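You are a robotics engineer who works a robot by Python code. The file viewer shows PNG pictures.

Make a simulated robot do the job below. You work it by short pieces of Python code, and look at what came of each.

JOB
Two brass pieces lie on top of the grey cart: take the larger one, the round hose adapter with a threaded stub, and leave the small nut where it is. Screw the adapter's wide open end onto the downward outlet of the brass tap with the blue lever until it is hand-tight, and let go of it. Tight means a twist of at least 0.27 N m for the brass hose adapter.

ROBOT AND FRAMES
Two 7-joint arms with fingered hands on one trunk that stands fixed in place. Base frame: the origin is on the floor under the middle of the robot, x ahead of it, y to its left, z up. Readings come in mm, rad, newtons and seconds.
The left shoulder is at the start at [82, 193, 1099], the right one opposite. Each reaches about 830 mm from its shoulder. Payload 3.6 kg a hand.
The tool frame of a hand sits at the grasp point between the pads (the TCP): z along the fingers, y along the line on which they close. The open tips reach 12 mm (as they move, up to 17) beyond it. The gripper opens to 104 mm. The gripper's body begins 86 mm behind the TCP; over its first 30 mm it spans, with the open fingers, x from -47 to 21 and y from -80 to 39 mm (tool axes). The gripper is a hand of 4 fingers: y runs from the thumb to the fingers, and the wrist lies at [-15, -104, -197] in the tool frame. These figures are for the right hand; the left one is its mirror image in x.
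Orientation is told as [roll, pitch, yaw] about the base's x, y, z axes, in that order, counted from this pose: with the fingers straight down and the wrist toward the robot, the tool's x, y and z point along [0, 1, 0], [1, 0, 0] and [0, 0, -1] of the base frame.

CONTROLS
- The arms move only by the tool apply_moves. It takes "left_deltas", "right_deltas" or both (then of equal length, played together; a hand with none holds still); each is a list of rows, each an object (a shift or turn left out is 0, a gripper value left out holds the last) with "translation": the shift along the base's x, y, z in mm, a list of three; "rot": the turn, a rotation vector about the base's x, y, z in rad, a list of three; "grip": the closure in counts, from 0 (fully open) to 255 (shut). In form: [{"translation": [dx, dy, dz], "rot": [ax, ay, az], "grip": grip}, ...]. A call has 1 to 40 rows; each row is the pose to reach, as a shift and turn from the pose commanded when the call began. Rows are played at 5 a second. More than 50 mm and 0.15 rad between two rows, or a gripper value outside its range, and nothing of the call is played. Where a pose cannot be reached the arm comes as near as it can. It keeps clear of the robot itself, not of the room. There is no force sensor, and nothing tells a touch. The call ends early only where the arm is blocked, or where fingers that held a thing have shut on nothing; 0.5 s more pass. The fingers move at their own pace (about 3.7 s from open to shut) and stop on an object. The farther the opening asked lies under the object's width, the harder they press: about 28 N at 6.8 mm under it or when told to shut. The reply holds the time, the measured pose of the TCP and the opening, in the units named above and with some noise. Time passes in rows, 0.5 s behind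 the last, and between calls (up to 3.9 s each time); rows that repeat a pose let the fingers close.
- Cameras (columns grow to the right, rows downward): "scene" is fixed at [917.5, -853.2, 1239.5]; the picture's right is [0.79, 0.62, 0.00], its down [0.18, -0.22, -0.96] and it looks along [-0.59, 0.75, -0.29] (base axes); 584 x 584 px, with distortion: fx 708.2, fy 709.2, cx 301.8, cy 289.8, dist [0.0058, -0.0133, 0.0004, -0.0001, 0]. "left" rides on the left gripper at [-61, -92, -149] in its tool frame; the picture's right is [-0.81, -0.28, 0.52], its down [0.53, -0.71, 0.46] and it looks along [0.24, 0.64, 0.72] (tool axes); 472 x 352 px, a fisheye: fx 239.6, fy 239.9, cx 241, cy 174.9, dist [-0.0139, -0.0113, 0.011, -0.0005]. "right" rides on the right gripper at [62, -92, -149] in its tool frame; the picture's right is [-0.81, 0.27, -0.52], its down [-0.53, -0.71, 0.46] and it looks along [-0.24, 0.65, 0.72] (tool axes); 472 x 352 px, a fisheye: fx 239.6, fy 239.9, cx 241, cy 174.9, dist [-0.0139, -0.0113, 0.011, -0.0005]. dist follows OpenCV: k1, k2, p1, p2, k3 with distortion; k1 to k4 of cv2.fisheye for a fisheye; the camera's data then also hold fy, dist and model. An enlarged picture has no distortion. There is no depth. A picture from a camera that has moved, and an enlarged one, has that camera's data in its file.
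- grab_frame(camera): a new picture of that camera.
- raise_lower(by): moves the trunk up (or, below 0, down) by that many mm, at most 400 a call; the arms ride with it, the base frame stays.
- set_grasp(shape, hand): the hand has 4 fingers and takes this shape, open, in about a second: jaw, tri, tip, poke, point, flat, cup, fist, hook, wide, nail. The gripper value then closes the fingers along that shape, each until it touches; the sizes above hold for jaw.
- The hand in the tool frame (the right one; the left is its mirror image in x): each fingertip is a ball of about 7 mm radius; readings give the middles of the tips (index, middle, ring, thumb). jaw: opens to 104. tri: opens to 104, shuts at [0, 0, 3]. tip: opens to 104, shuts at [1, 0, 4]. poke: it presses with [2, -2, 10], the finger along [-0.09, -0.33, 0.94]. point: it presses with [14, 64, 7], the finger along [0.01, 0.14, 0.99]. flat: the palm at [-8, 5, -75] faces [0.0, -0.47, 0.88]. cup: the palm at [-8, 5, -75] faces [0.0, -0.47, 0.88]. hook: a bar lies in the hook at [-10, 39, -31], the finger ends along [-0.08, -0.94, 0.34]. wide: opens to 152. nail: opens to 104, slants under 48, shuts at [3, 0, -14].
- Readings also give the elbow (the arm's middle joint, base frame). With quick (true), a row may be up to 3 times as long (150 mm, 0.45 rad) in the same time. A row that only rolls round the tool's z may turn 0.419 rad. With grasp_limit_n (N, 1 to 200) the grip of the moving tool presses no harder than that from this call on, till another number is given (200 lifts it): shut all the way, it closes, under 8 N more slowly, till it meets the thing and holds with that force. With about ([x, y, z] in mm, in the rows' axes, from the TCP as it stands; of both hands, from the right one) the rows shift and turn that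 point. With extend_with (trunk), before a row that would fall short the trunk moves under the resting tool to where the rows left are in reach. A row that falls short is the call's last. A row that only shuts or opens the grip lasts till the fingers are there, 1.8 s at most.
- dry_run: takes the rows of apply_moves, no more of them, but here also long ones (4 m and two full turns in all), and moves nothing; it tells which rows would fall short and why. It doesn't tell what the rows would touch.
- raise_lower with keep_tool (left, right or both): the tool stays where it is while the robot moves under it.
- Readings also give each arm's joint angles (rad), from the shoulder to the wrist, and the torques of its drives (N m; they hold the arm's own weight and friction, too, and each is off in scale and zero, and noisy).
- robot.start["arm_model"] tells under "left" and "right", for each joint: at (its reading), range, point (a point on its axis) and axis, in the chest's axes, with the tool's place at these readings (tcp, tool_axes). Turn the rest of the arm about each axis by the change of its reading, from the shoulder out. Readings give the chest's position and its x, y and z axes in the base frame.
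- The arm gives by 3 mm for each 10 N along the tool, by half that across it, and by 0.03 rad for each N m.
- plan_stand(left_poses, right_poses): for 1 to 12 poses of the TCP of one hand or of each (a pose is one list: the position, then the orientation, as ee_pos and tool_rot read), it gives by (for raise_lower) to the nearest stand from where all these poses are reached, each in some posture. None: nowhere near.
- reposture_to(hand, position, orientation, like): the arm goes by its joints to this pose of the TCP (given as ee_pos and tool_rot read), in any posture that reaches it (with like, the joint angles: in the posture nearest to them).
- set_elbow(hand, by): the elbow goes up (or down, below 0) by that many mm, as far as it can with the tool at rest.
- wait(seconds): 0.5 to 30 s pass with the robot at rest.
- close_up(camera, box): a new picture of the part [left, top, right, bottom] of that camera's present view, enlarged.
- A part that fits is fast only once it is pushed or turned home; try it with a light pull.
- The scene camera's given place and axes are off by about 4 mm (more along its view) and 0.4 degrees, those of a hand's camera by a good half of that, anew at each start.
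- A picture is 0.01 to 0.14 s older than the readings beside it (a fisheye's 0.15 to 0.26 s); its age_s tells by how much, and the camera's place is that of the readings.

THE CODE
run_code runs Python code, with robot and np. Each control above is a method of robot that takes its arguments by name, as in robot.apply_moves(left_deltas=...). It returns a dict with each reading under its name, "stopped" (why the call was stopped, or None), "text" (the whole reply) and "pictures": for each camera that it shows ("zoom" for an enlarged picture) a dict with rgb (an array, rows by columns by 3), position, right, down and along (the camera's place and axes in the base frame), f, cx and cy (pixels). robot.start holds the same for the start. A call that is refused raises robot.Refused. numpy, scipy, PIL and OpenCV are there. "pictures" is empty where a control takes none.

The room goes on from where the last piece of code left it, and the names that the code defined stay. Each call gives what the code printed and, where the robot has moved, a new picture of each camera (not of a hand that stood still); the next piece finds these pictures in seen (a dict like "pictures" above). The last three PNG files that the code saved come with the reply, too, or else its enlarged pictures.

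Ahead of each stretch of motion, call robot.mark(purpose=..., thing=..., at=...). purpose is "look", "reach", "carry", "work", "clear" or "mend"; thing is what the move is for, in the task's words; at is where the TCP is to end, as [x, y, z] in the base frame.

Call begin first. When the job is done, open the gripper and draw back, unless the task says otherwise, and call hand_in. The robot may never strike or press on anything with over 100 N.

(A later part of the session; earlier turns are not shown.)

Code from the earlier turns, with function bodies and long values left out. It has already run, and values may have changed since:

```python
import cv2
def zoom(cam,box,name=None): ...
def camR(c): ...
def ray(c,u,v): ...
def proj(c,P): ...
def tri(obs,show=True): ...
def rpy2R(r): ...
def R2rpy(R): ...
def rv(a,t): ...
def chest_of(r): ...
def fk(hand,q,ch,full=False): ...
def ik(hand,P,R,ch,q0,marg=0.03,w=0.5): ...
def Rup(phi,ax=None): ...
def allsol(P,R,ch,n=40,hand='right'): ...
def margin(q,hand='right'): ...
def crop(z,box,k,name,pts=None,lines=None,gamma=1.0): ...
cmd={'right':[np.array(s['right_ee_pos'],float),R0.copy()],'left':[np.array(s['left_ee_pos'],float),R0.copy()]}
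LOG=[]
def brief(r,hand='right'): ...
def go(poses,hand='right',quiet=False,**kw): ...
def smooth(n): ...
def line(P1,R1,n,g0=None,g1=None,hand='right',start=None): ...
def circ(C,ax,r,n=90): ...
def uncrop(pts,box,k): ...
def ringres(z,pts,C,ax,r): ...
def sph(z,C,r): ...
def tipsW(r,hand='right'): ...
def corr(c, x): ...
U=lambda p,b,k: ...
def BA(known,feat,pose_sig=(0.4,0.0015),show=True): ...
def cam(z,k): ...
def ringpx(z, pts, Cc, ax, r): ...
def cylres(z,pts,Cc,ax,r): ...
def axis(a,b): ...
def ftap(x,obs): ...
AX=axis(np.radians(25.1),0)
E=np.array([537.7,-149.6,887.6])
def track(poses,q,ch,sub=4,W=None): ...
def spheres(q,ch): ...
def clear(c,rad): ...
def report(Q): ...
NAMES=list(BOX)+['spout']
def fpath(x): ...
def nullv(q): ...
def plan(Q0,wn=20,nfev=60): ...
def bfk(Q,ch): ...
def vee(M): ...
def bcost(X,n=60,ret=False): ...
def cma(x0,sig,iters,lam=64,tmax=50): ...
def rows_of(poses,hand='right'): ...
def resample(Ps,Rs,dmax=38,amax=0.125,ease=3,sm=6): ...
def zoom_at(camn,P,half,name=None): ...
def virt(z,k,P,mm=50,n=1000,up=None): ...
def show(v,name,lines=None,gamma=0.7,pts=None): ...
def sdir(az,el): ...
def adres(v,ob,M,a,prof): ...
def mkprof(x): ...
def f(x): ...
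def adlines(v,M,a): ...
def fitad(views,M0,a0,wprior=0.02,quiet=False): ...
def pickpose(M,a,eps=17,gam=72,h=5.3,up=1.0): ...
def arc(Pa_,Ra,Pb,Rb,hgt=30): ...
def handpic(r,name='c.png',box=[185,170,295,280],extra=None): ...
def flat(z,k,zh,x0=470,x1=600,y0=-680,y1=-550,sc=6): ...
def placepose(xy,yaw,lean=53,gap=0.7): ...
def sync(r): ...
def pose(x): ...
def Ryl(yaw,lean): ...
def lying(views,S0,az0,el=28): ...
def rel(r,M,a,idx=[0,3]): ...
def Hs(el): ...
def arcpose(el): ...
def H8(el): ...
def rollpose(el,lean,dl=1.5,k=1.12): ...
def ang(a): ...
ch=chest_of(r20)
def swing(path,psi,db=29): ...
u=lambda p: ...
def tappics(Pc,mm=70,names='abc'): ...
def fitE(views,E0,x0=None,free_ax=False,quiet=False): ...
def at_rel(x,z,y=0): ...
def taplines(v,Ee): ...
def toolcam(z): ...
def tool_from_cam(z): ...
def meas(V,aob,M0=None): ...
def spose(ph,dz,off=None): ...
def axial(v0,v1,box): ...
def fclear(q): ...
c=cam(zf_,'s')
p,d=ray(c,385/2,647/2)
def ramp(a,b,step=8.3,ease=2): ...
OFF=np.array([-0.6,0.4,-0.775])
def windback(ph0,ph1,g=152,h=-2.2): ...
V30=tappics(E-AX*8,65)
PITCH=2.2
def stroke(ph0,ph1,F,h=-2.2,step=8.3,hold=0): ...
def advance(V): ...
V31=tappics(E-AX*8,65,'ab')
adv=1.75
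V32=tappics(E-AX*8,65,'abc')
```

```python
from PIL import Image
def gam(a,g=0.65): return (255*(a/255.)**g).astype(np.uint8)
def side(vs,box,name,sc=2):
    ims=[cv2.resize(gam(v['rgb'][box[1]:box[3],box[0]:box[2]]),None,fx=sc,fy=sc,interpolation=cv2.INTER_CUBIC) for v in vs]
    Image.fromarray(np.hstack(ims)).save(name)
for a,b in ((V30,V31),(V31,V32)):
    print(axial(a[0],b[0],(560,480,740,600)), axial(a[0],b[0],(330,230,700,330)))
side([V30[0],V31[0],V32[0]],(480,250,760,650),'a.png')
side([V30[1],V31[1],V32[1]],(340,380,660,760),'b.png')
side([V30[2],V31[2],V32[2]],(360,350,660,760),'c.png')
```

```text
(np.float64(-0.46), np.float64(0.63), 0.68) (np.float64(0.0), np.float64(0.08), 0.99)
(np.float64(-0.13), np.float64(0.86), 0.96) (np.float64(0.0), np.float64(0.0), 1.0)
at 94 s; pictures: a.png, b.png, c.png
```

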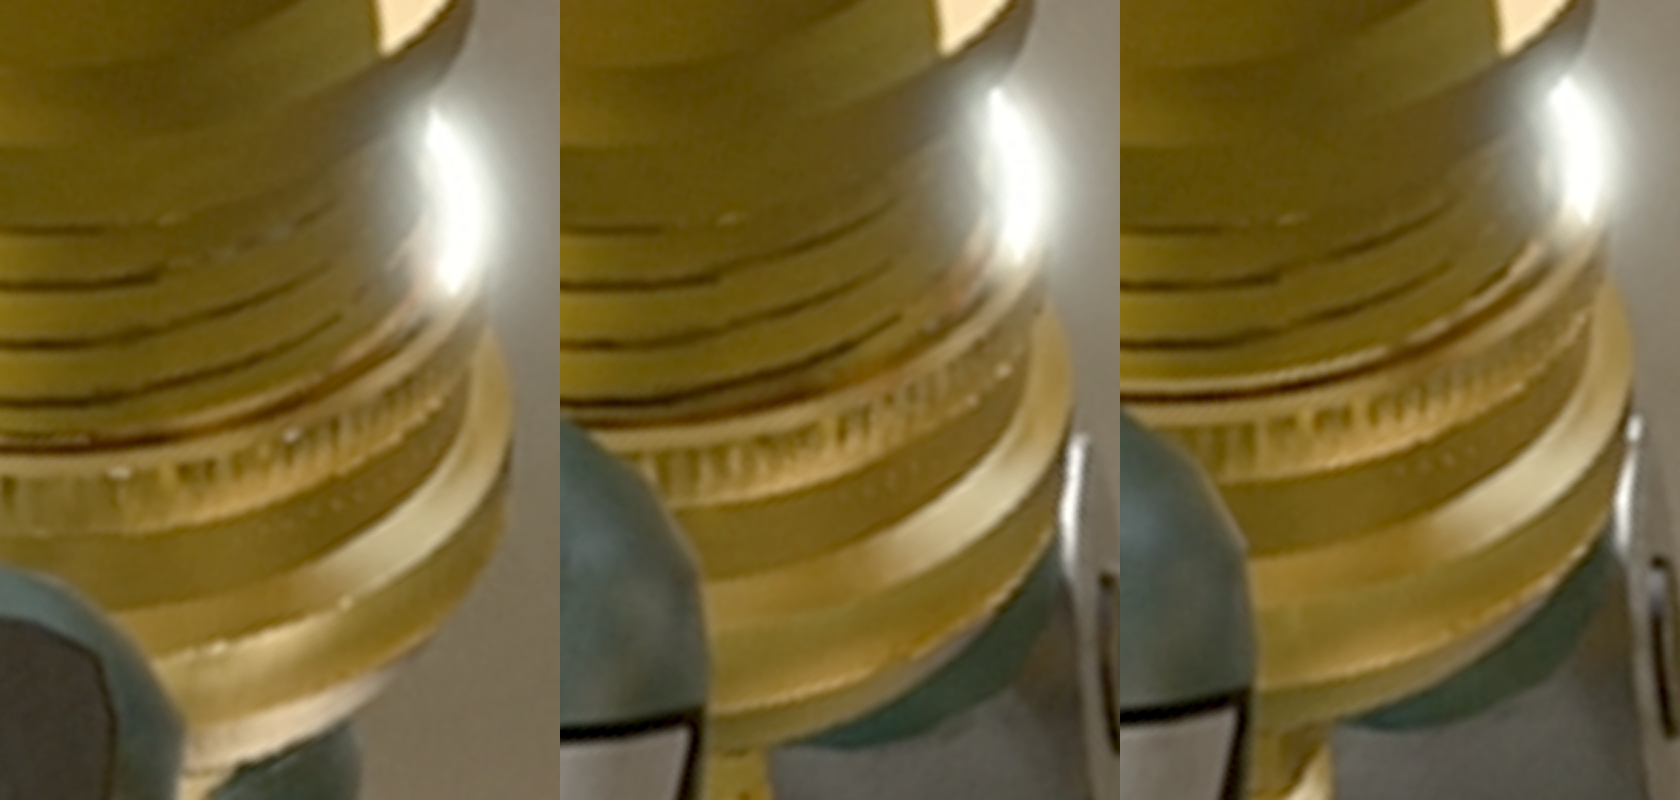

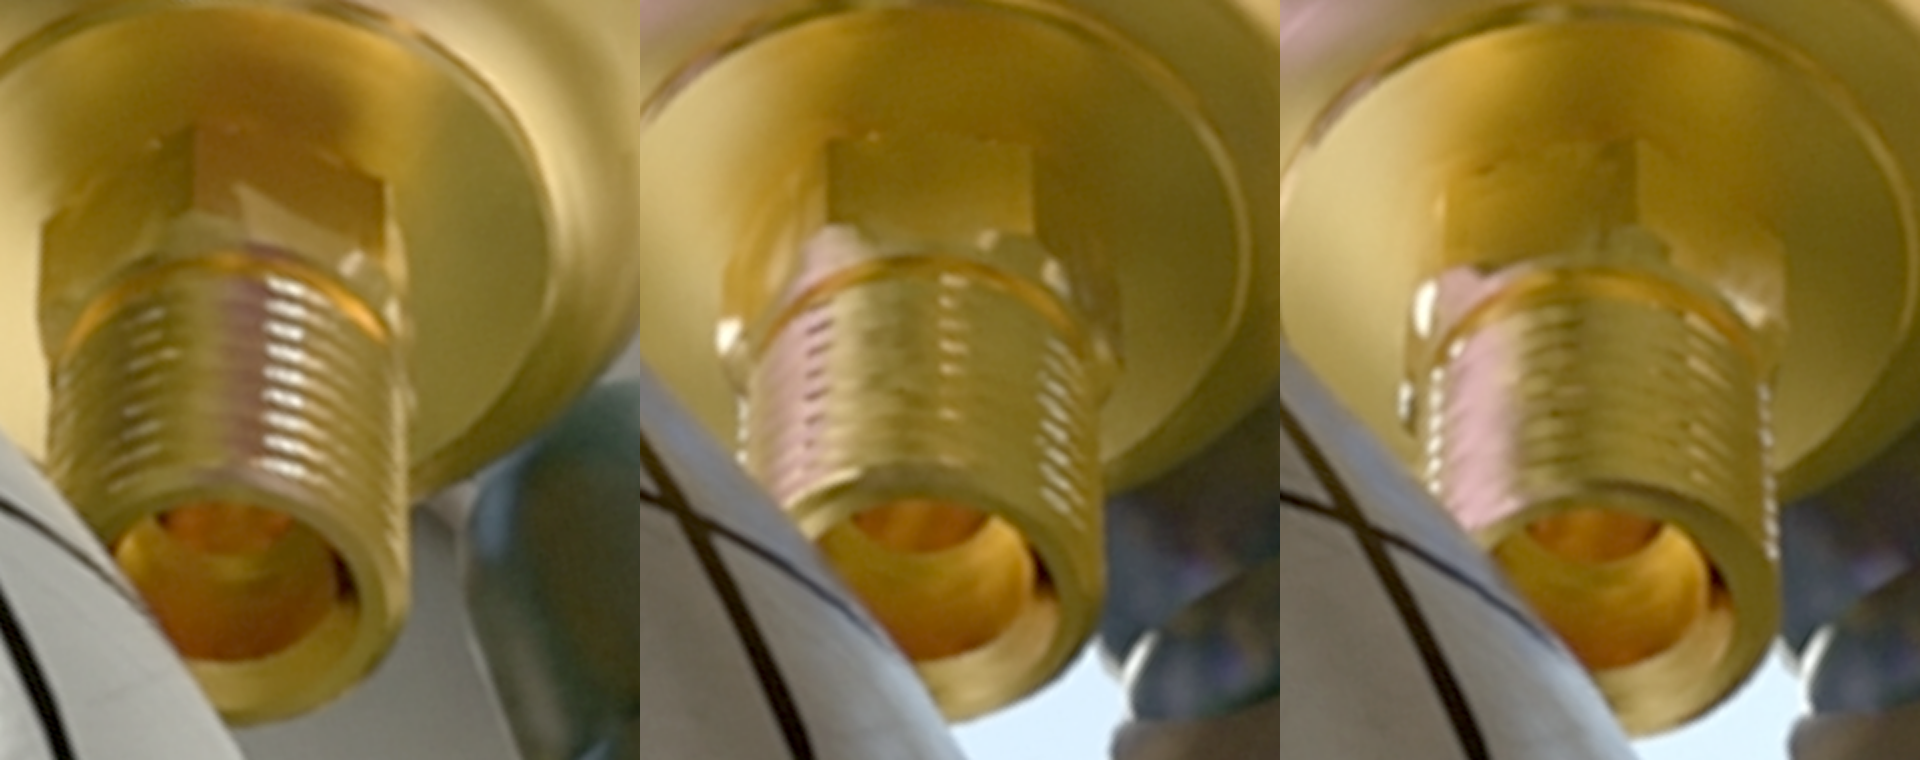

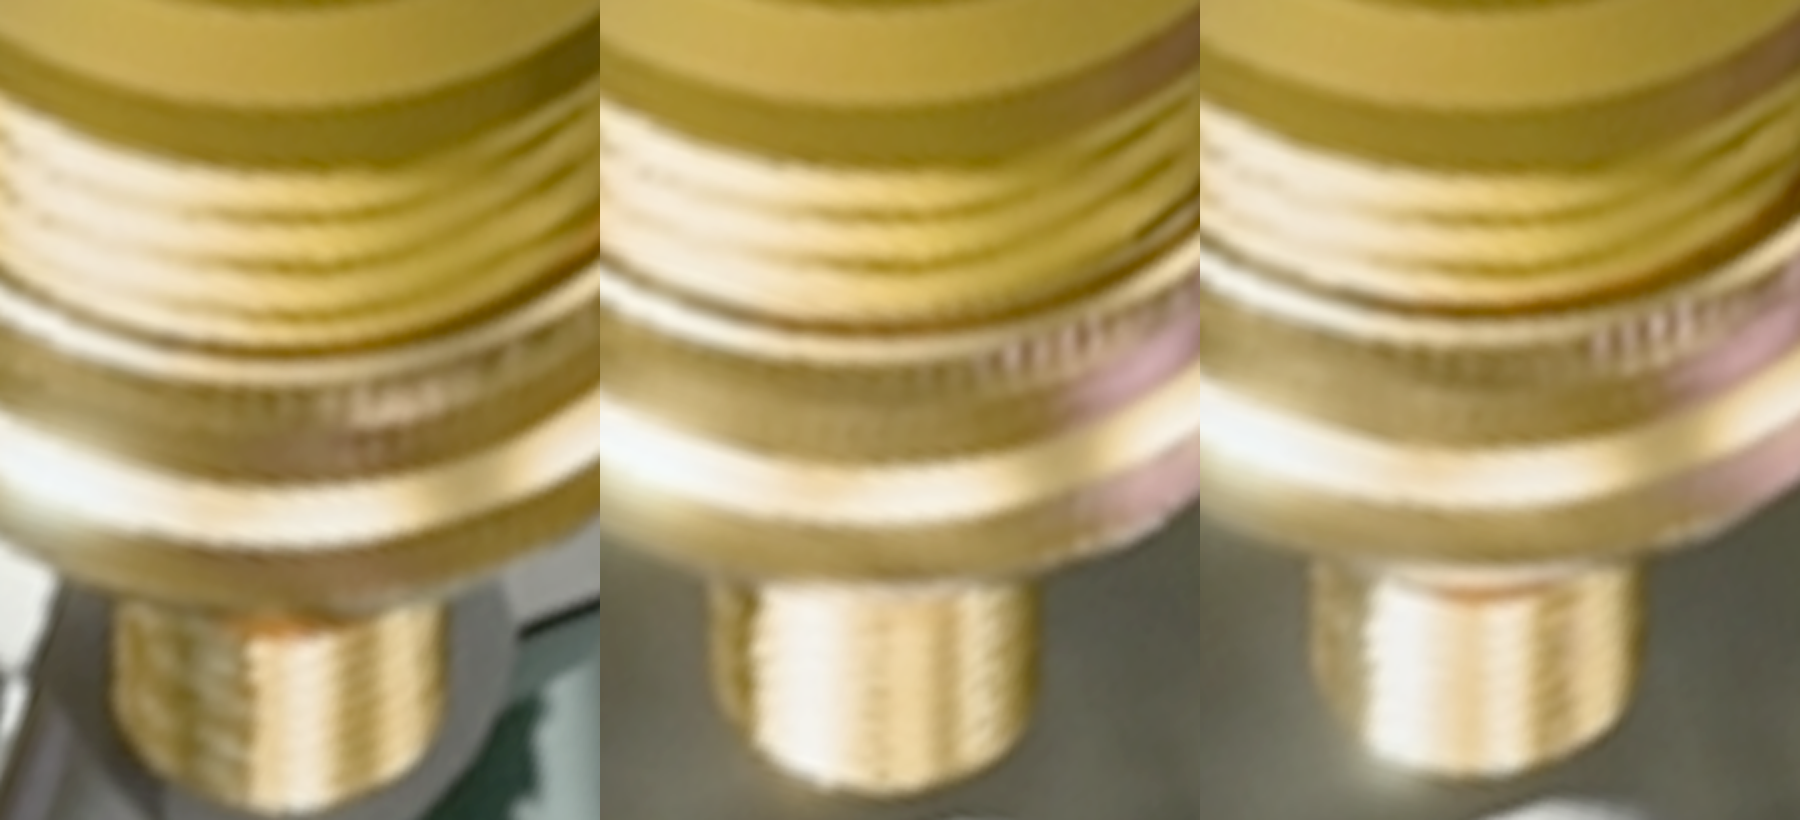

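```python
adv=2.65
r=windback(95,-80)
r=stroke(-80,95,10)
V33=tappics(E-AX*8,65,'abc')
print(axial(V32[0],V33[0],(560,470,740,590)))
```

```text
t 100.9 stop None pos [538.1, -150.1, 886.5] rot [2.708, 0.068, -1.409] open 41.5
  q [0.984, 0.059, -0.775, 0.983, -1.958, -1.759, -1.939] tau [9.04, -2.21, 1.74, 6.55, -0.85, -0.11, -0.02] elb [228.4, -192.0, 820.6] chest [65.1, -0.4, 1109.4]
  tips [[-0.2, 28.9, 4.0], [-9.3, -4.2, -48.5], [-25.0, -6.7, -55.5], [0.0, -28.5, 2.9]]
  err(tool) [ 0.173  0.072 -0.076] [ 0.007 -0.002  0.001]
t 107.0 stop None pos [537.7, -149.8, 888.8] rot [-2.707, -0.032, 1.65] open 26.0
  q [1.267, 0.663, -1.447, 1.148, -2.414, -1.553, 1.077] tau [9.21, 4.91, 4.47, 2.64, 0.11, -1.32, -0.02] elb [255.5, -363.2, 897.3] chest [65.4, -0.2, 1109.1]
  tips [[-0.1, 18.1, 3.8], [-9.2, -3.3, -58.6], [-25.5, -3.4, -65.3], [0.1, -21.3, 3.0]]
  err(tool) [-0.24  -0.418  0.768] [-0.005 -0.002 -0.002]
(np.float64(0.2), np.float64(1.25), 0.94)
at 107 s; pictures: scene, a.png, b.png, c.png
```

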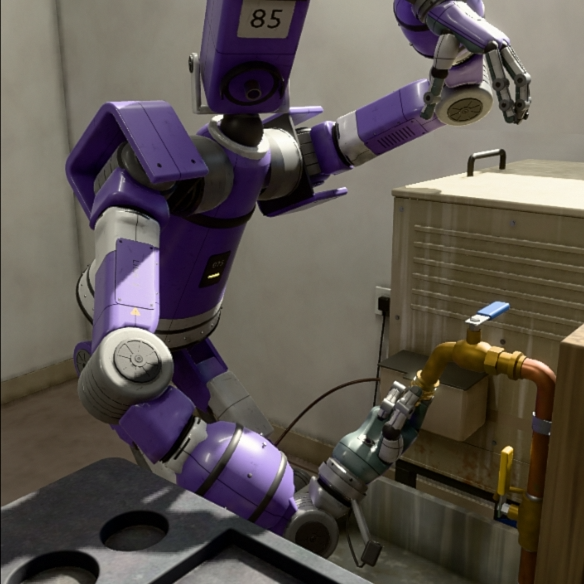

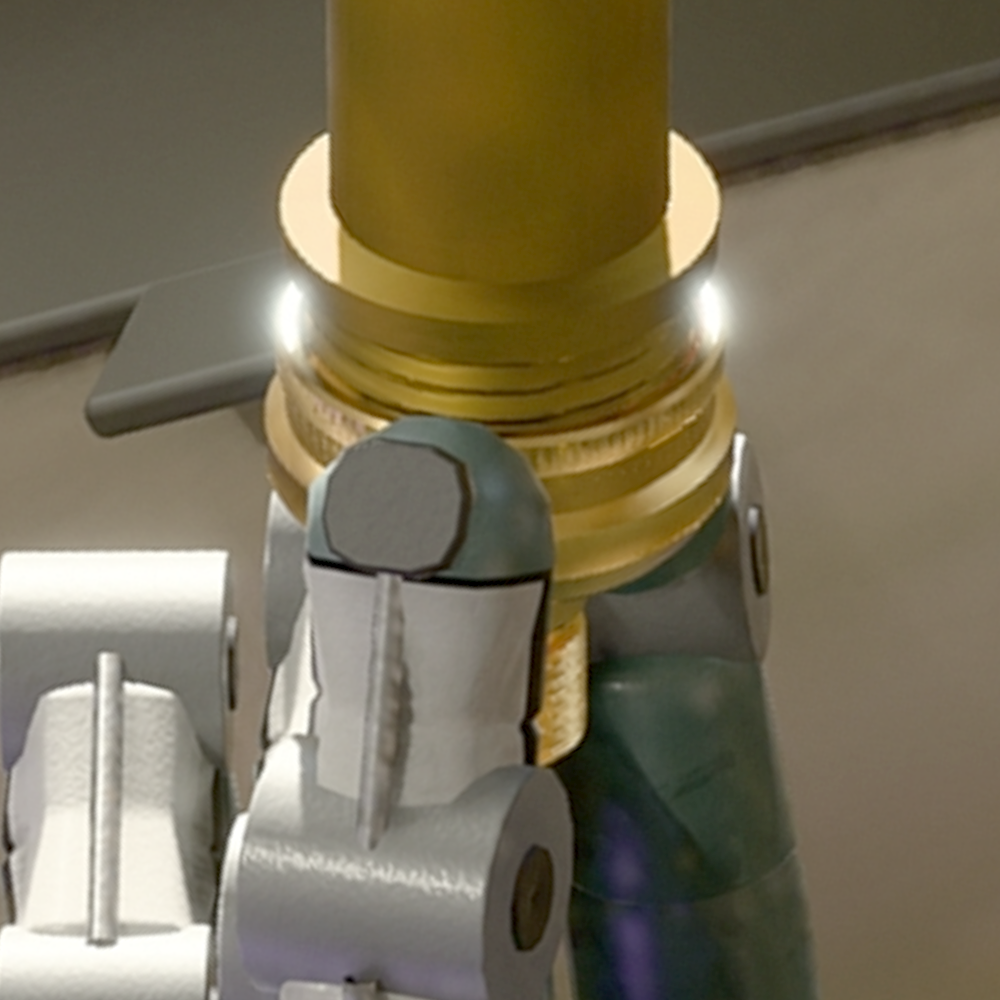

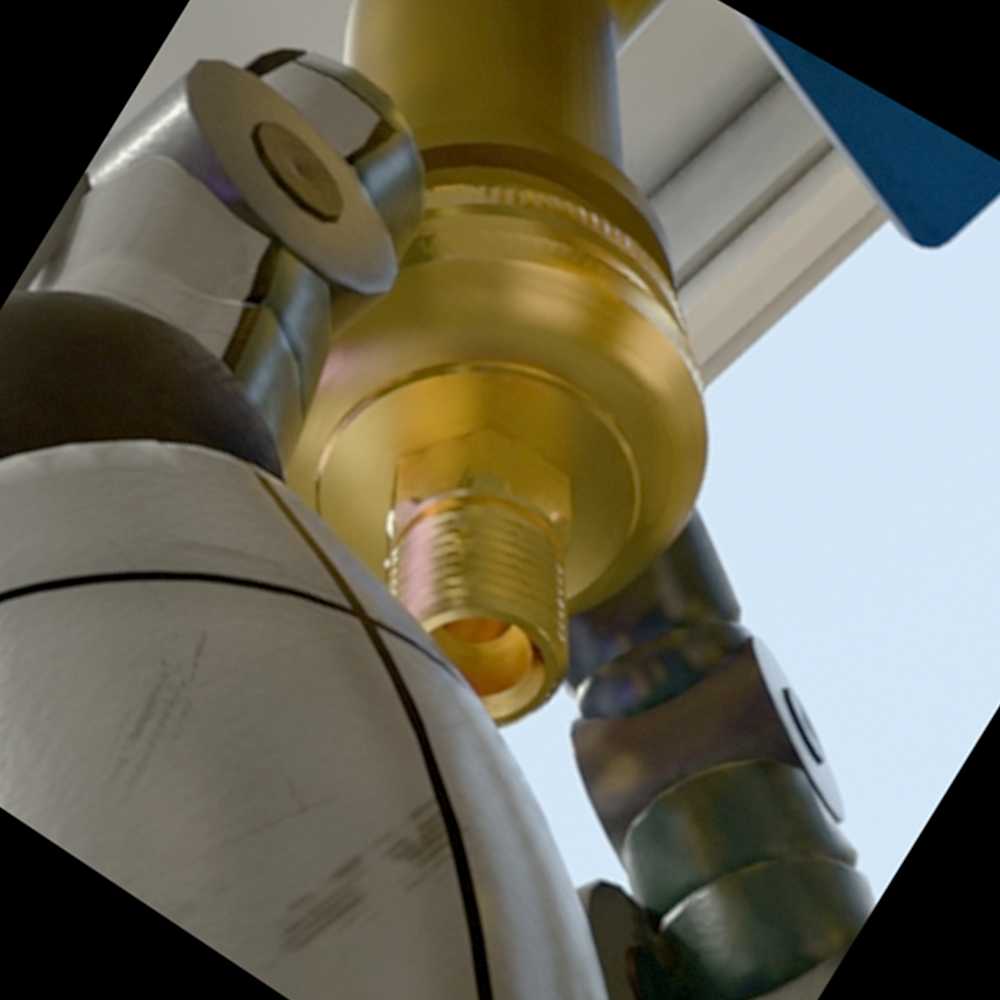

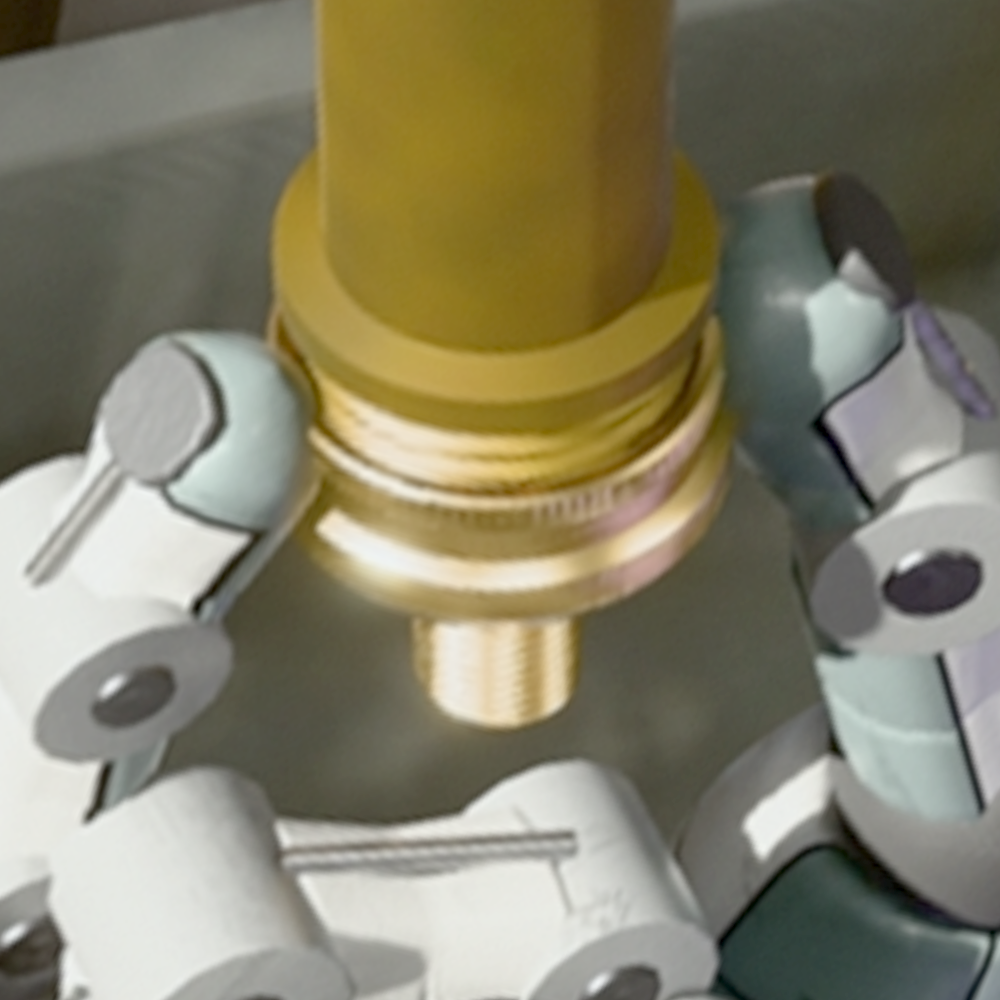

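```python
adv=3.75
r=windback(95,-80)
r=stroke(-80,95,16)
V34=tappics(E-AX*8,65,'abc')
print(axial(V33[0],V34[0],(565,455,740,575)))
g=robot.grab_frame(camera='right');print([k for k in g.keys()])
```

```text
t 113.1 stop None pos [537.4, -149.0, 887.5] rot [2.71, 0.07, -1.411] open 42.5
  q [0.974, 0.052, -0.75, 0.993, -1.983, -1.744, -1.941] tau [9.38, -2.82, 1.78, 5.83, -0.88, -0.3, -0.06] elb [224.9, -187.9, 818.0] chest [65.2, -0.4, 1109.1]
  tips [[-0.5, 28.4, 4.1], [-8.9, -3.6, -47.2], [-24.4, -7.4, -55.6], [0.4, -28.7, 2.7]]
  err(tool) [ 1.024 -1.195 -0.567] [ 0.004  0.001 -0.   ]
t 119.5 stop None pos [539.3, -149.7, 888.4] rot [-2.701, -0.039, 1.647] open 26.1
  q [1.26, 0.66, -1.433, 1.143, -2.417, -1.55, 1.086] tau [7.88, 4.5, 3.89, 3.05, -0.54, -1.87, -0.09] elb [252.9, -360.1, 897.4] chest [65.5, -0.4, 1109.8]
  tips [[0.8, 17.7, 2.1], [-8.4, -1.9, -58.9], [-26.1, -4.1, -65.6], [1.2, -19.1, 1.8]]
  err(tool) [ 1.381 -0.459 -0.016] [ 0.003  0.004 -0.002]
(np.float64(0.58), np.float64(1.57), 0.84)
['stopped', 'text', 'taken', 'pictures']
at 119 s; pictures: scene, a.png, b.png, c.png
```

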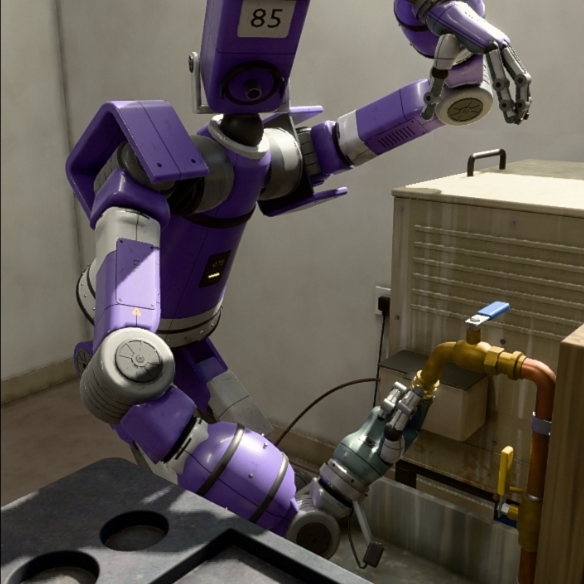

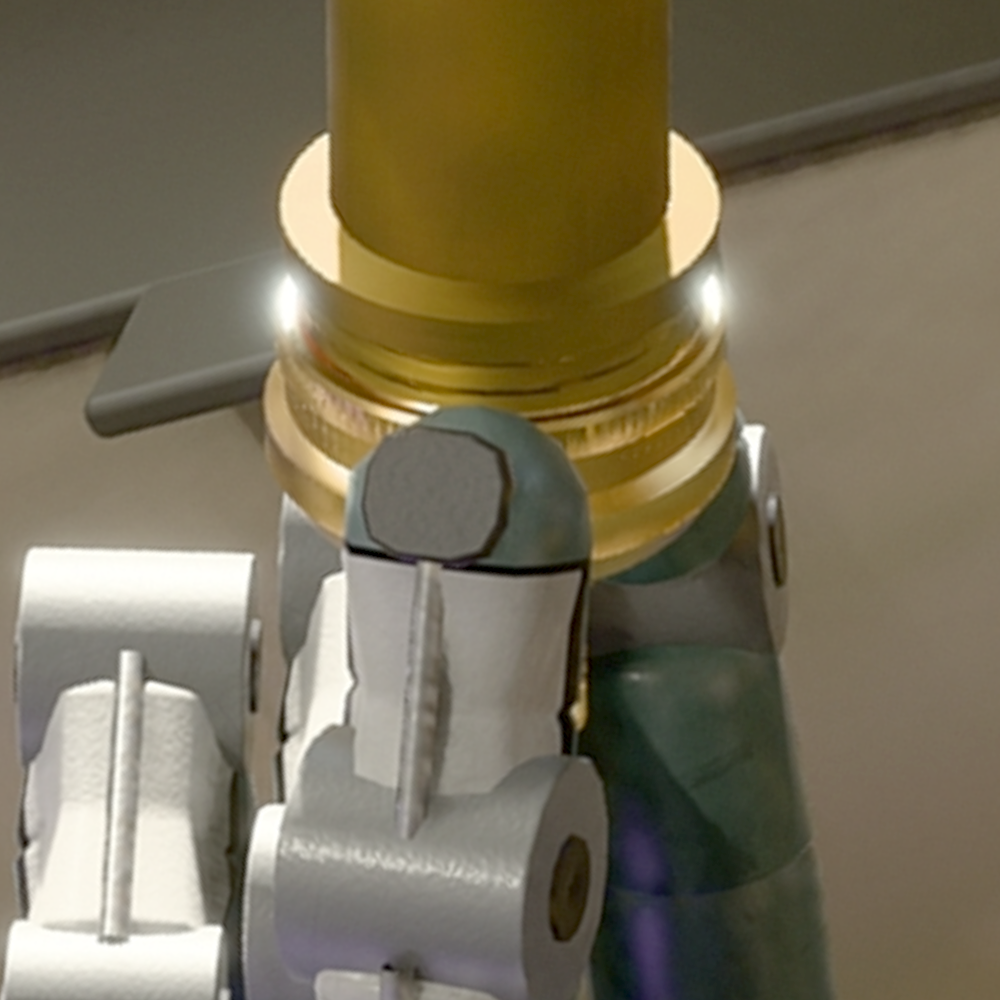

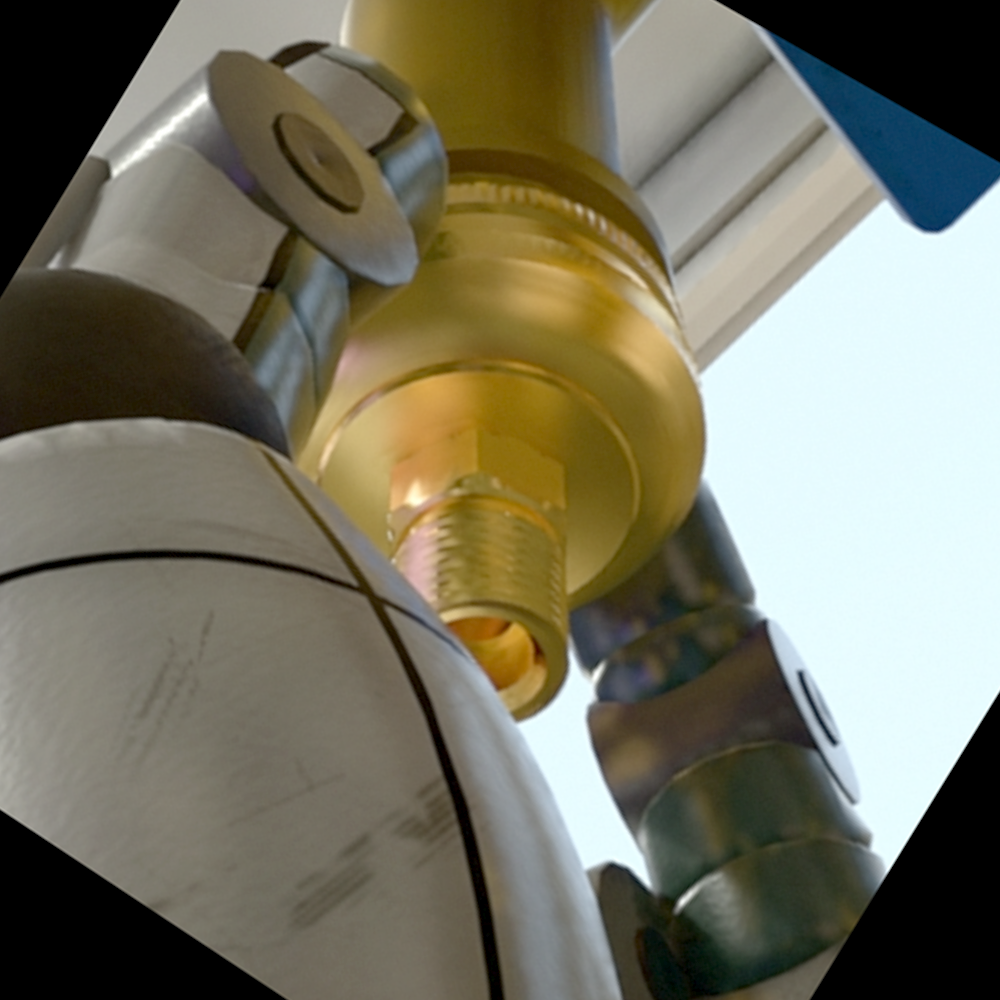

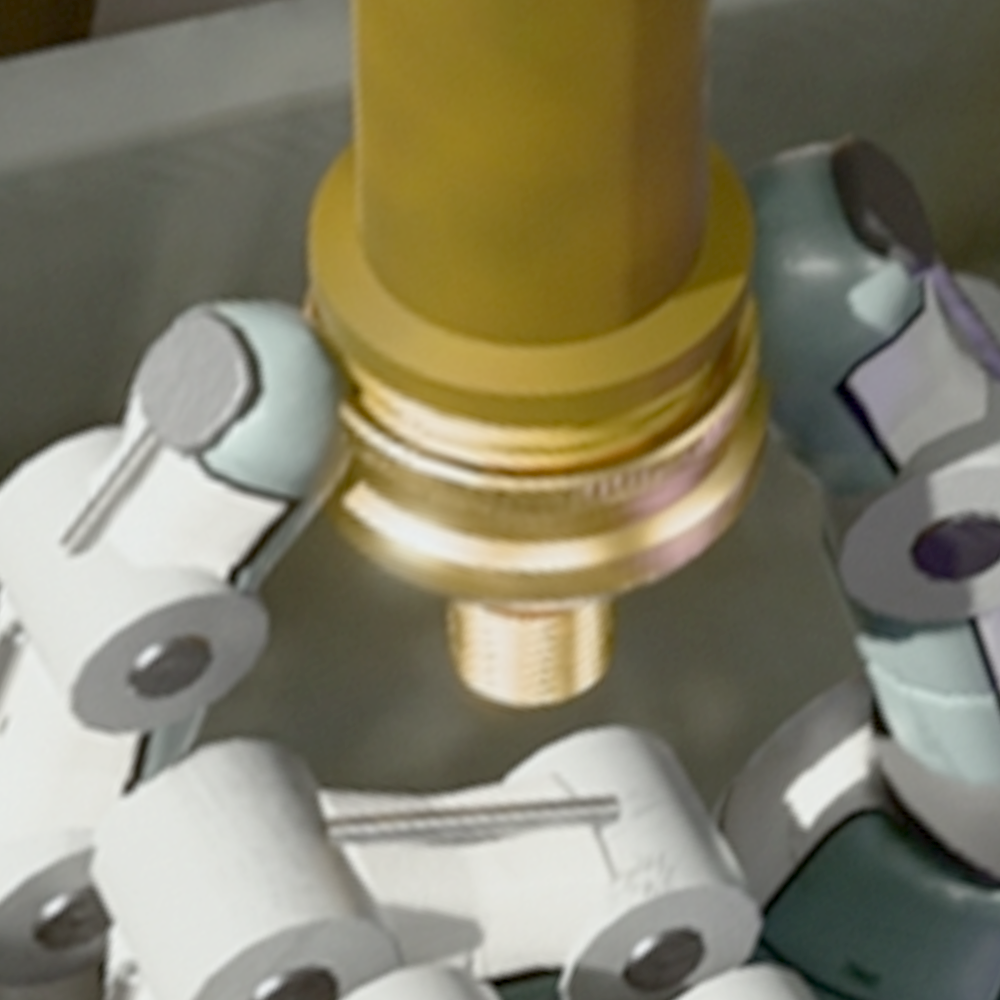

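```python
side([V32[0],V33[0],V34[0]],(250,230,760,630),'a.png',sc=1.25)
print(axial(V33[0],V34[0],(265,400,340,470)),axial(V33[0],V34[0],(610,430,740,540)),axial(V32[0],V33[0],(610,445,740,555)),axial(V31[0],V32[0],(610,455,740,565)))
```

```text
(np.float64(0.0), np.float64(1.02), 0.88) (np.float64(0.46), np.float64(1.49), 0.81) (np.float64(0.13), np.float64(1.25), 0.88) (np.float64(-0.13), np.float64(0.78), 0.94)
at 119 s; pictures: a.png
```

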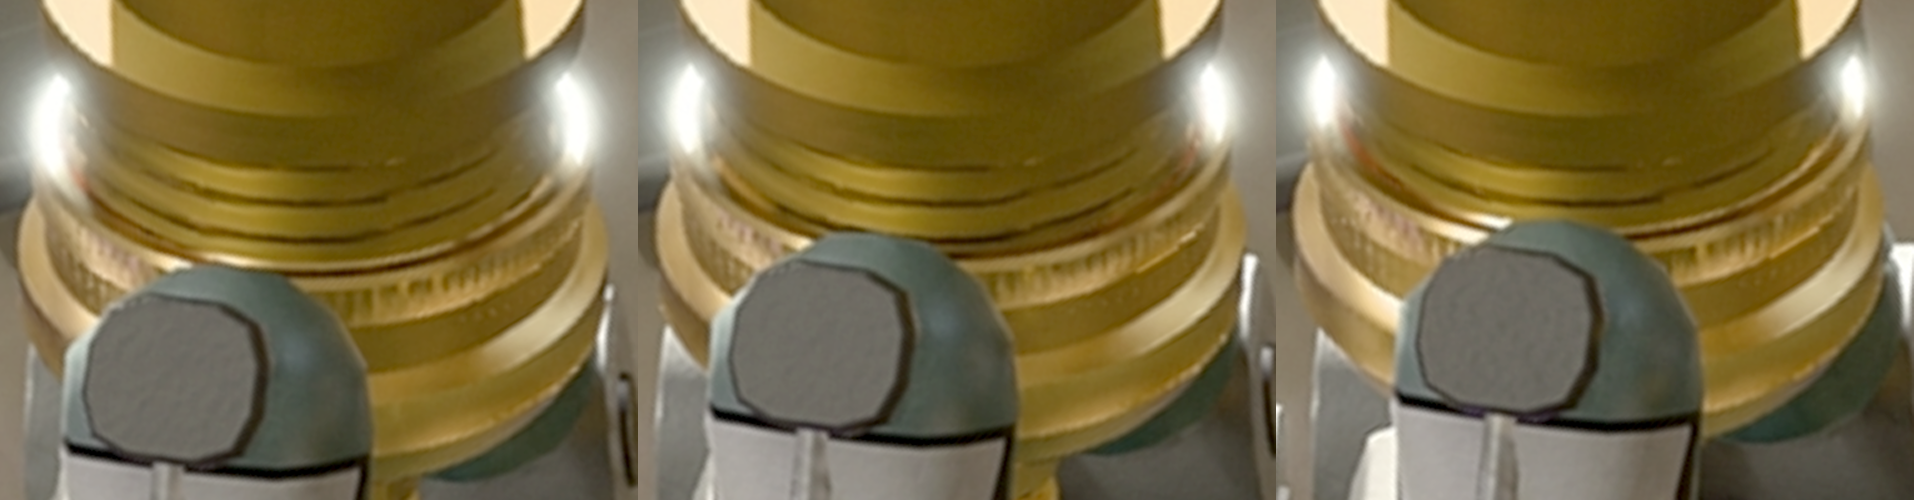

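```python
adv=4.9
for i,(rr,_,_) in enumerate(LOG[:8]): print(i,rr['time'],rr['right_opening'],rr['right_fingertips'])
r=LOG[-1][0]
H=-2.7
A=ramp(95,-10);sA=smooth(len(A))
pa=[(cmd['right'][0],cmd['right'][1],152)]+[spose(a,adv-2.2-38*s)+(152-100*s,) for a,s in zip(A,sA)]
B=ramp(-10,-80,step=7);sB=smooth(len(B))
pb=[spose(a,adv+H-37.5*(1-s))+(140*min(1,(k+1)/len(B)*1.1),) for k,(a,s) in enumerate(zip(B,sB))]
Q=track(pa+pb,np.array(r['right_joint angles']),ch);report(Q)
print(robot.dry_run(right_deltas=rows_of(pa+pb))['text'])
```

```text
0 3.8 64.8 [[8.0, 42.4, 3.9], [-9.4, 37.3, 4.0], [-25.4, -7.4, -54.8], [0.3, -38.6, 3.1]]
1 5.5 42.2 [[8.9, 29.4, 3.6], [-9.5, 29.0, 4.9], [-25.4, -7.4, -54.8], [-0.3, -29.6, 3.5]]
2 7.2 20.2 [[8.7, 15.3, 4.6], [-9.2, 17.7, 3.3], [-24.9, -7.0, -59.3], [1.5, -19.0, 2.1]]
3 8.8 0.2 [[9.0, 6.2, 3.7], [-9.1, 5.8, 4.7], [-25.6, -6.7, -55.5], [0.1, -6.7, 2.8]]
4 17.1 41.0 [[0.8, 24.0, 4.1], [-8.7, -4.4, -48.2], [-25.4, -6.7, -56.5], [0.2, -27.6, 2.5]]
5 18.4 44.3 [[0.0, 29.6, 4.0], [-8.4, -4.6, -46.4], [-25.1, -7.3, -55.1], [-0.5, -30.2, 3.6]]
6 20.1 26.7 [[-0.1, 18.5, 4.3], [-9.1, -4.1, -50.9], [-25.5, -6.9, -59.7], [0.3, -19.5, 2.7]]
7 21.3 26.8 [[-0.1, 18.5, 4.3], [-8.4, -3.4, -53.6], [-25.2, -6.4, -60.7], [0.3, -20.3, 2.1]]
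[ 1.26  0.66 -1.43  1.14 -2.42 -1.55  1.09  0.  ] [ 538. -149.  889.] z [ 0.4 -0.   0.9] y [-0.1  1.   0. ] elb [ 253. -361.  897.] wr [ 449. -255.  713.] spout 0 -25
[ 1.25  0.67 -1.43  1.18 -2.41 -1.52  1.04  0.  ] [ 538. -149.  889.] z [ 0.4 -0.   0.9] y [-0.  1.  0.] elb [ 250. -365.  898.] wr [ 444. -254.  715.] spout 0 -25
[ 1.23  0.7  -1.41  1.23 -2.39 -1.45  0.94  0.  ] [ 537. -149.  887.] z [0.4 0.  0.9] y [ 0.  1. -0.] elb [ 243. -372.  898.] wr [ 435. -253.  718.] spout 0 -24
[ 1.19  0.73 -1.38  1.32 -2.35 -1.35  0.78  0.  ] [ 536. -149.  885.] z [0.4 0.  0.9] y [ 0.2  1.  -0.1] elb [ 233. -380.  898.] wr [ 421. -249.  722.] spout 0 -22
[ 1.15  0.75 -1.35  1.39 -2.3  -1.27  0.62  0.  ] [ 535. -149.  883.] z [0.4 0.  0.9] y [ 0.3  0.9 -0.1] elb [ 223. -386.  896.] wr [ 408. -243.  725.] spout 0 -19
[ 1.1   0.76 -1.31  1.45 -2.24 -1.19  0.44  0.  ] [ 534. -149.  880.] z [0.4 0.  0.9] y [ 0.4  0.9 -0.2] elb [ 213. -388.  892.] wr [ 395. -235.  727.] spout 0 -16
[ 1.05  0.76 -1.26  1.5  -2.18 -1.13  0.26  0.  ] [ 533. -149.  877.] z [0.4 0.  0.9] y [ 0.5  0.8 -0.2] elb [ 203. -389.  886.] wr [ 383. -226.  729.] spout 0 -12
[ 1.    0.75 -1.21  1.55 -2.11 -1.09  0.08  0.  ] [ 531. -149.  873.] z [0.4 0.  0.9] y [ 0.6  0.7 -0.3] elb [ 194. -386.  879.] wr [ 373. -215.  730.] spout 0 -8
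[ 0.95  0.73 -1.16  1.58 -2.05 -1.06 -0.11  0.  ] [ 530. -149.  870.] z [0.4 0.  0.9] y [ 0.7  0.6 -0.3] elb [ 185. -381.  871.] wr [ 364. -202.  730.] spout 0 -5
[ 0.9   0.7  -1.11  1.6  -1.98 -1.04 -0.3   0.  ] [ 528. -149.  867.] z [0.4 0.  0.9] y [ 0.8  0.5 -0.4] elb [ 177. -374.  861.] wr [ 356. -189.  729.] spout 0 -1
[ 0.85  0.66 -1.07  1.61 -1.93 -1.04 -0.48  0.  ] [ 527. -149.  863.] z [0.4 0.  0.9] y [ 0.8  0.4 -0.4] elb [ 169. -364.  851.] wr [ 351. -175.  728.] spout 0 3
[ 0.82  0.61 -1.02  1.61 -1.89 -1.06 -0.65  0.  ] [ 526. -149.  860.] z [0.4 0.  0.9] y [ 0.9  0.2 -0.4] elb [ 163. -352.  841.] wr [ 347. -160.  726.] spout 0 6
[ 0.79  0.56 -0.98  1.6  -1.86 -1.09 -0.81  0.  ] [ 524. -149.  858.] z [0.4 0.  0.9] y [ 0.9  0.1 -0.4] elb [ 158. -338.  832.] wr [ 345. -145.  724.] spout 0 9
[ 0.77  0.5  -0.95  1.58 -1.84 -1.12 -0.96  0.  ] [ 524. -149.  856.] z [0.4 0.  0.9] y [ 0.9 -0.  -0.4] elb [ 155. -322.  823.] wr [ 346. -131.  721.] spout 0 11
[ 0.76  0.46 -0.93  1.55 -1.83 -1.15 -1.05  0.  ] [ 523. -149.  855.] z [0.4 0.  0.9] y [ 0.9 -0.1 -0.4] elb [ 153. -312.  818.] wr [ 347. -121.  719.] spout 0 12
[ 0.76  0.44 -0.92  1.54 -1.83 -1.17 -1.09  0.  ] [ 523. -149.  854.] z [0.4 0.  0.9] y [ 0.9 -0.2 -0.4] elb [ 153. -306.  816.] wr [ 349. -116.  718.] spout 0 13
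[ 0.75  0.43 -0.91  1.53 -1.83 -1.18 -1.13  0.  ] [ 523. -149.  855.] z [0.4 0.  0.9] y [ 0.9 -0.2 -0.4] elb [ 153. -301.  814.] wr [ 350. -112.  718.] spout 0 12
[ 0.75  0.39 -0.89  1.52 -1.83 -1.21 -1.21  0.  ] [ 524. -149.  857.] z [0.4 0.  0.9] y [ 0.9 -0.3 -0.4] elb [ 154. -292.  811.] wr [ 354. -104.  719.] spout 0 10
[ 0.76  0.35 -0.86  1.48 -1.84 -1.25 -1.31  0.  ] [ 526. -149.  859.] z [0.4 0.  0.9] y [ 0.8 -0.4 -0.4] elb [ 156. -278.  807.] wr [361. -93. 719.] spout 0 7
[ 0.77  0.3  -0.84  1.44 -1.85 -1.3  -1.41  0.  ] [ 527. -149.  863.] z [0.4 0.  0.9] y [ 0.8 -0.5 -0.4] elb [ 160. -264.  804.] wr [370. -83. 719.] spout 0 3
[ 0.78  0.25 -0.81  1.4  -1.87 -1.35 -1.5   0.  ] [ 529. -149.  867.] z [0.4 0.  0.9] y [ 0.7 -0.6 -0.3] elb [ 166. -250.  802.] wr [379. -73. 719.] spout 0 -2
[ 0.8   0.21 -0.79  1.35 -1.9  -1.4  -1.58  0.  ] [ 531. -150.  871.] z [0.4 0.  0.9] y [ 0.6 -0.7 -0.3] elb [ 172. -237.  802.] wr [390. -65. 719.] spout 0 -6
[ 0.82  0.16 -0.76  1.29 -1.92 -1.45 -1.66  0.  ] [ 533. -150.  875.] z [0.4 0.  0.9] y [ 0.6 -0.8 -0.3] elb [ 180. -224.  803.] wr [402. -58. 719.] spout 0 -11
[ 0.85  0.12 -0.74  1.22 -1.95 -1.51 -1.73  0.  ] [ 535. -150.  879.] z [0.4 0.  0.9] y [ 0.5 -0.9 -0.2] elb [ 189. -212.  805.] wr [414. -53. 718.] spout 0 -15
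[ 0.88  0.09 -0.72  1.15 -1.98 -1.58 -1.8   0.  ] [ 537. -150.  883.] z [0.4 0.  0.9] y [ 0.4 -0.9 -0.2] elb [ 199. -201.  808.] wr [427. -48. 716.] spout 0 -19
[ 0.92  0.05 -0.7   1.07 -2.01 -1.64 -1.86  0.  ] [ 538. -150.  886.] z [0.4 0.  0.9] y [ 0.3 -1.  -0.1] elb [ 209. -191.  813.] wr [440. -46. 714.] spout 0 -22
[ 0.94  0.03 -0.68  1.01 -2.03 -1.69 -1.9   0.  ] [ 539. -150.  887.] z [0.4 0.  0.9] y [ 0.2 -1.  -0.1] elb [ 217. -184.  816.] wr [448. -45. 712.] spout 0 -24
[ 0.96  0.02 -0.68  0.98 -2.04 -1.71 -1.92  0.  ] [ 539. -150.  888.] z [0.4 0.  0.9] y [ 0.2 -1.  -0.1] elb [ 221. -181.  818.] wr [452. -45. 711.] spout 0 -25
every row is in reach
right fingertips at the last pose, as now bent (base frame): [[542.0, -168.0, 890.0], [521.0, -147.0, 832.0], [533.0, -142.0, 818.0], [535.0, -132.0, 892.0]]
at 119 s; pictures: scene
```

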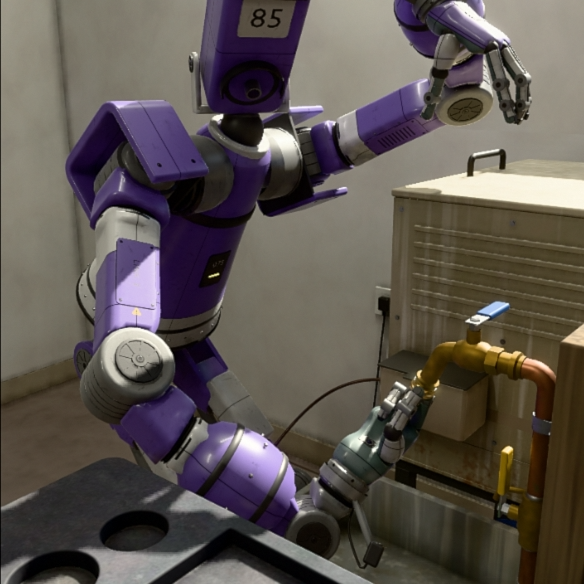

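```python
def mins(Q):
    M=[]
    for q in Q:
        c,rad,P,R,pts=spheres(q[:7],ch);M.append(clear(c,rad).min(0))
    M=np.array(M);return {n:(round(M[:,j].min()),int(M[:,j].argmin())) for j,n in enumerate(NAMES)}
print(mins(Q))
Q0=track([spose(a,adv-2.2) for a in ramp(95,-80)],np.array(r['right_joint angles']),ch);print(mins(Q0))
```

```text
{'cart': (-8, 4), 'post': (118, 19), 'riser': (48, 19), 'tapbody': (18, 0), 'lever': (78, 0), 'cooler': (90, 27), 'cbox': (30, 27), 'lhand': (282, 0), 'torso': (20, 25), 'head': (327, 27), 'tubN': (57, 15), 'tubF': (122, 0), 'tubL': (56, 27), 'tubR': (63, 0), 'spout': (-25, 0)}
{'cart': (-10, 3), 'post': (103, 13), 'riser': (33, 13), 'tapbody': (18, 19), 'lever': (78, 19), 'cooler': (90, 23), 'cbox': (30, 23), 'lhand': (280, 15), 'torso': (24, 21), 'head': (327, 23), 'tubN': (81, 20), 'tubF': (126, 0), 'tubL': (56, 23), 'tubR': (65, 0), 'spout': (-25, 0)}
at 119 s; pictures: none, as the robot has not moved
```

```python
OFF3=OFF+np.array([0,1.0,0])*0   # fingers close each till it touches, so keep the same centre
robot.mark(purpose='reach',thing='brass hose adapter',at=[float(x) for x in pb[-1][0]])
r=go(pa)
if not r['stopped']:
    r=robot.set_grasp(shape='tri',hand='right');brief(r)
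    r=go(pb)
V35=tappics(E-AX*8,65,'abc')
```

```text
t 124.0 stop None pos [522.9, -151.4, 854.5] rot [3.059, 0.429, -0.192] open 81.7
  q [0.78, 0.464, -0.958, 1.545, -1.805, -1.199, -1.098] tau [6.84, 2.51, 3.46, 6.21, -1.08, -0.7, 0.02] elb [158.7, -312.3, 817.7] chest [65.2, -0.4, 1109.0]
  tips [[0.4, 47.3, 4.3], [-8.1, -3.7, -48.0], [-25.0, -8.4, -56.5], [-0.9, -48.7, 3.1]]
  err(tool) [2.211 0.202 0.248] [ 0.002 -0.002  0.   ]
t 124.9 stop None pos [522.9, -151.3, 854.7] rot [3.061, 0.429, -0.189] open 96.7
  q [0.78, 0.464, -0.96, 1.545, -1.805, -1.199, -1.096] tau [6.52, 2.62, 3.57, 6.53, -0.95, -0.6, -0.04] elb [158.7, -312.3, 817.7] chest [65.2, -0.4, 1109.0]
  tips [[8.5, 59.0, 3.1], [-9.3, 54.7, 4.4], [-25.0, -8.4, -56.5], [-0.1, -59.3, 2.0]]
  err(tool) [2.127 0.101 0.429] [ 0.002 -0.001  0.003]
t 127.8 stop None pos [538.4, -151.2, 887.9] rot [2.71, 0.072, -1.414] open 43.7
  q [0.96, 0.035, -0.703, 0.993, -2.025, -1.723, -1.93] tau [9.41, -2.98, 1.56, 6.08, -0.92, -0.3, -0.06] elb [220.8, -186.6, 819.6] chest [65.2, -0.3, 1109.0]
  tips [[8.1, 29.5, 3.9], [-8.8, 28.7, 4.1], [-25.2, -6.9, -55.0], [0.2, -29.3, 3.4]]
  err(tool) [ 0.681  1.1   -0.431] [ 0.001  0.001 -0.002]
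at 128 s; pictures: scene, right, a.png, b.png, c.png
```

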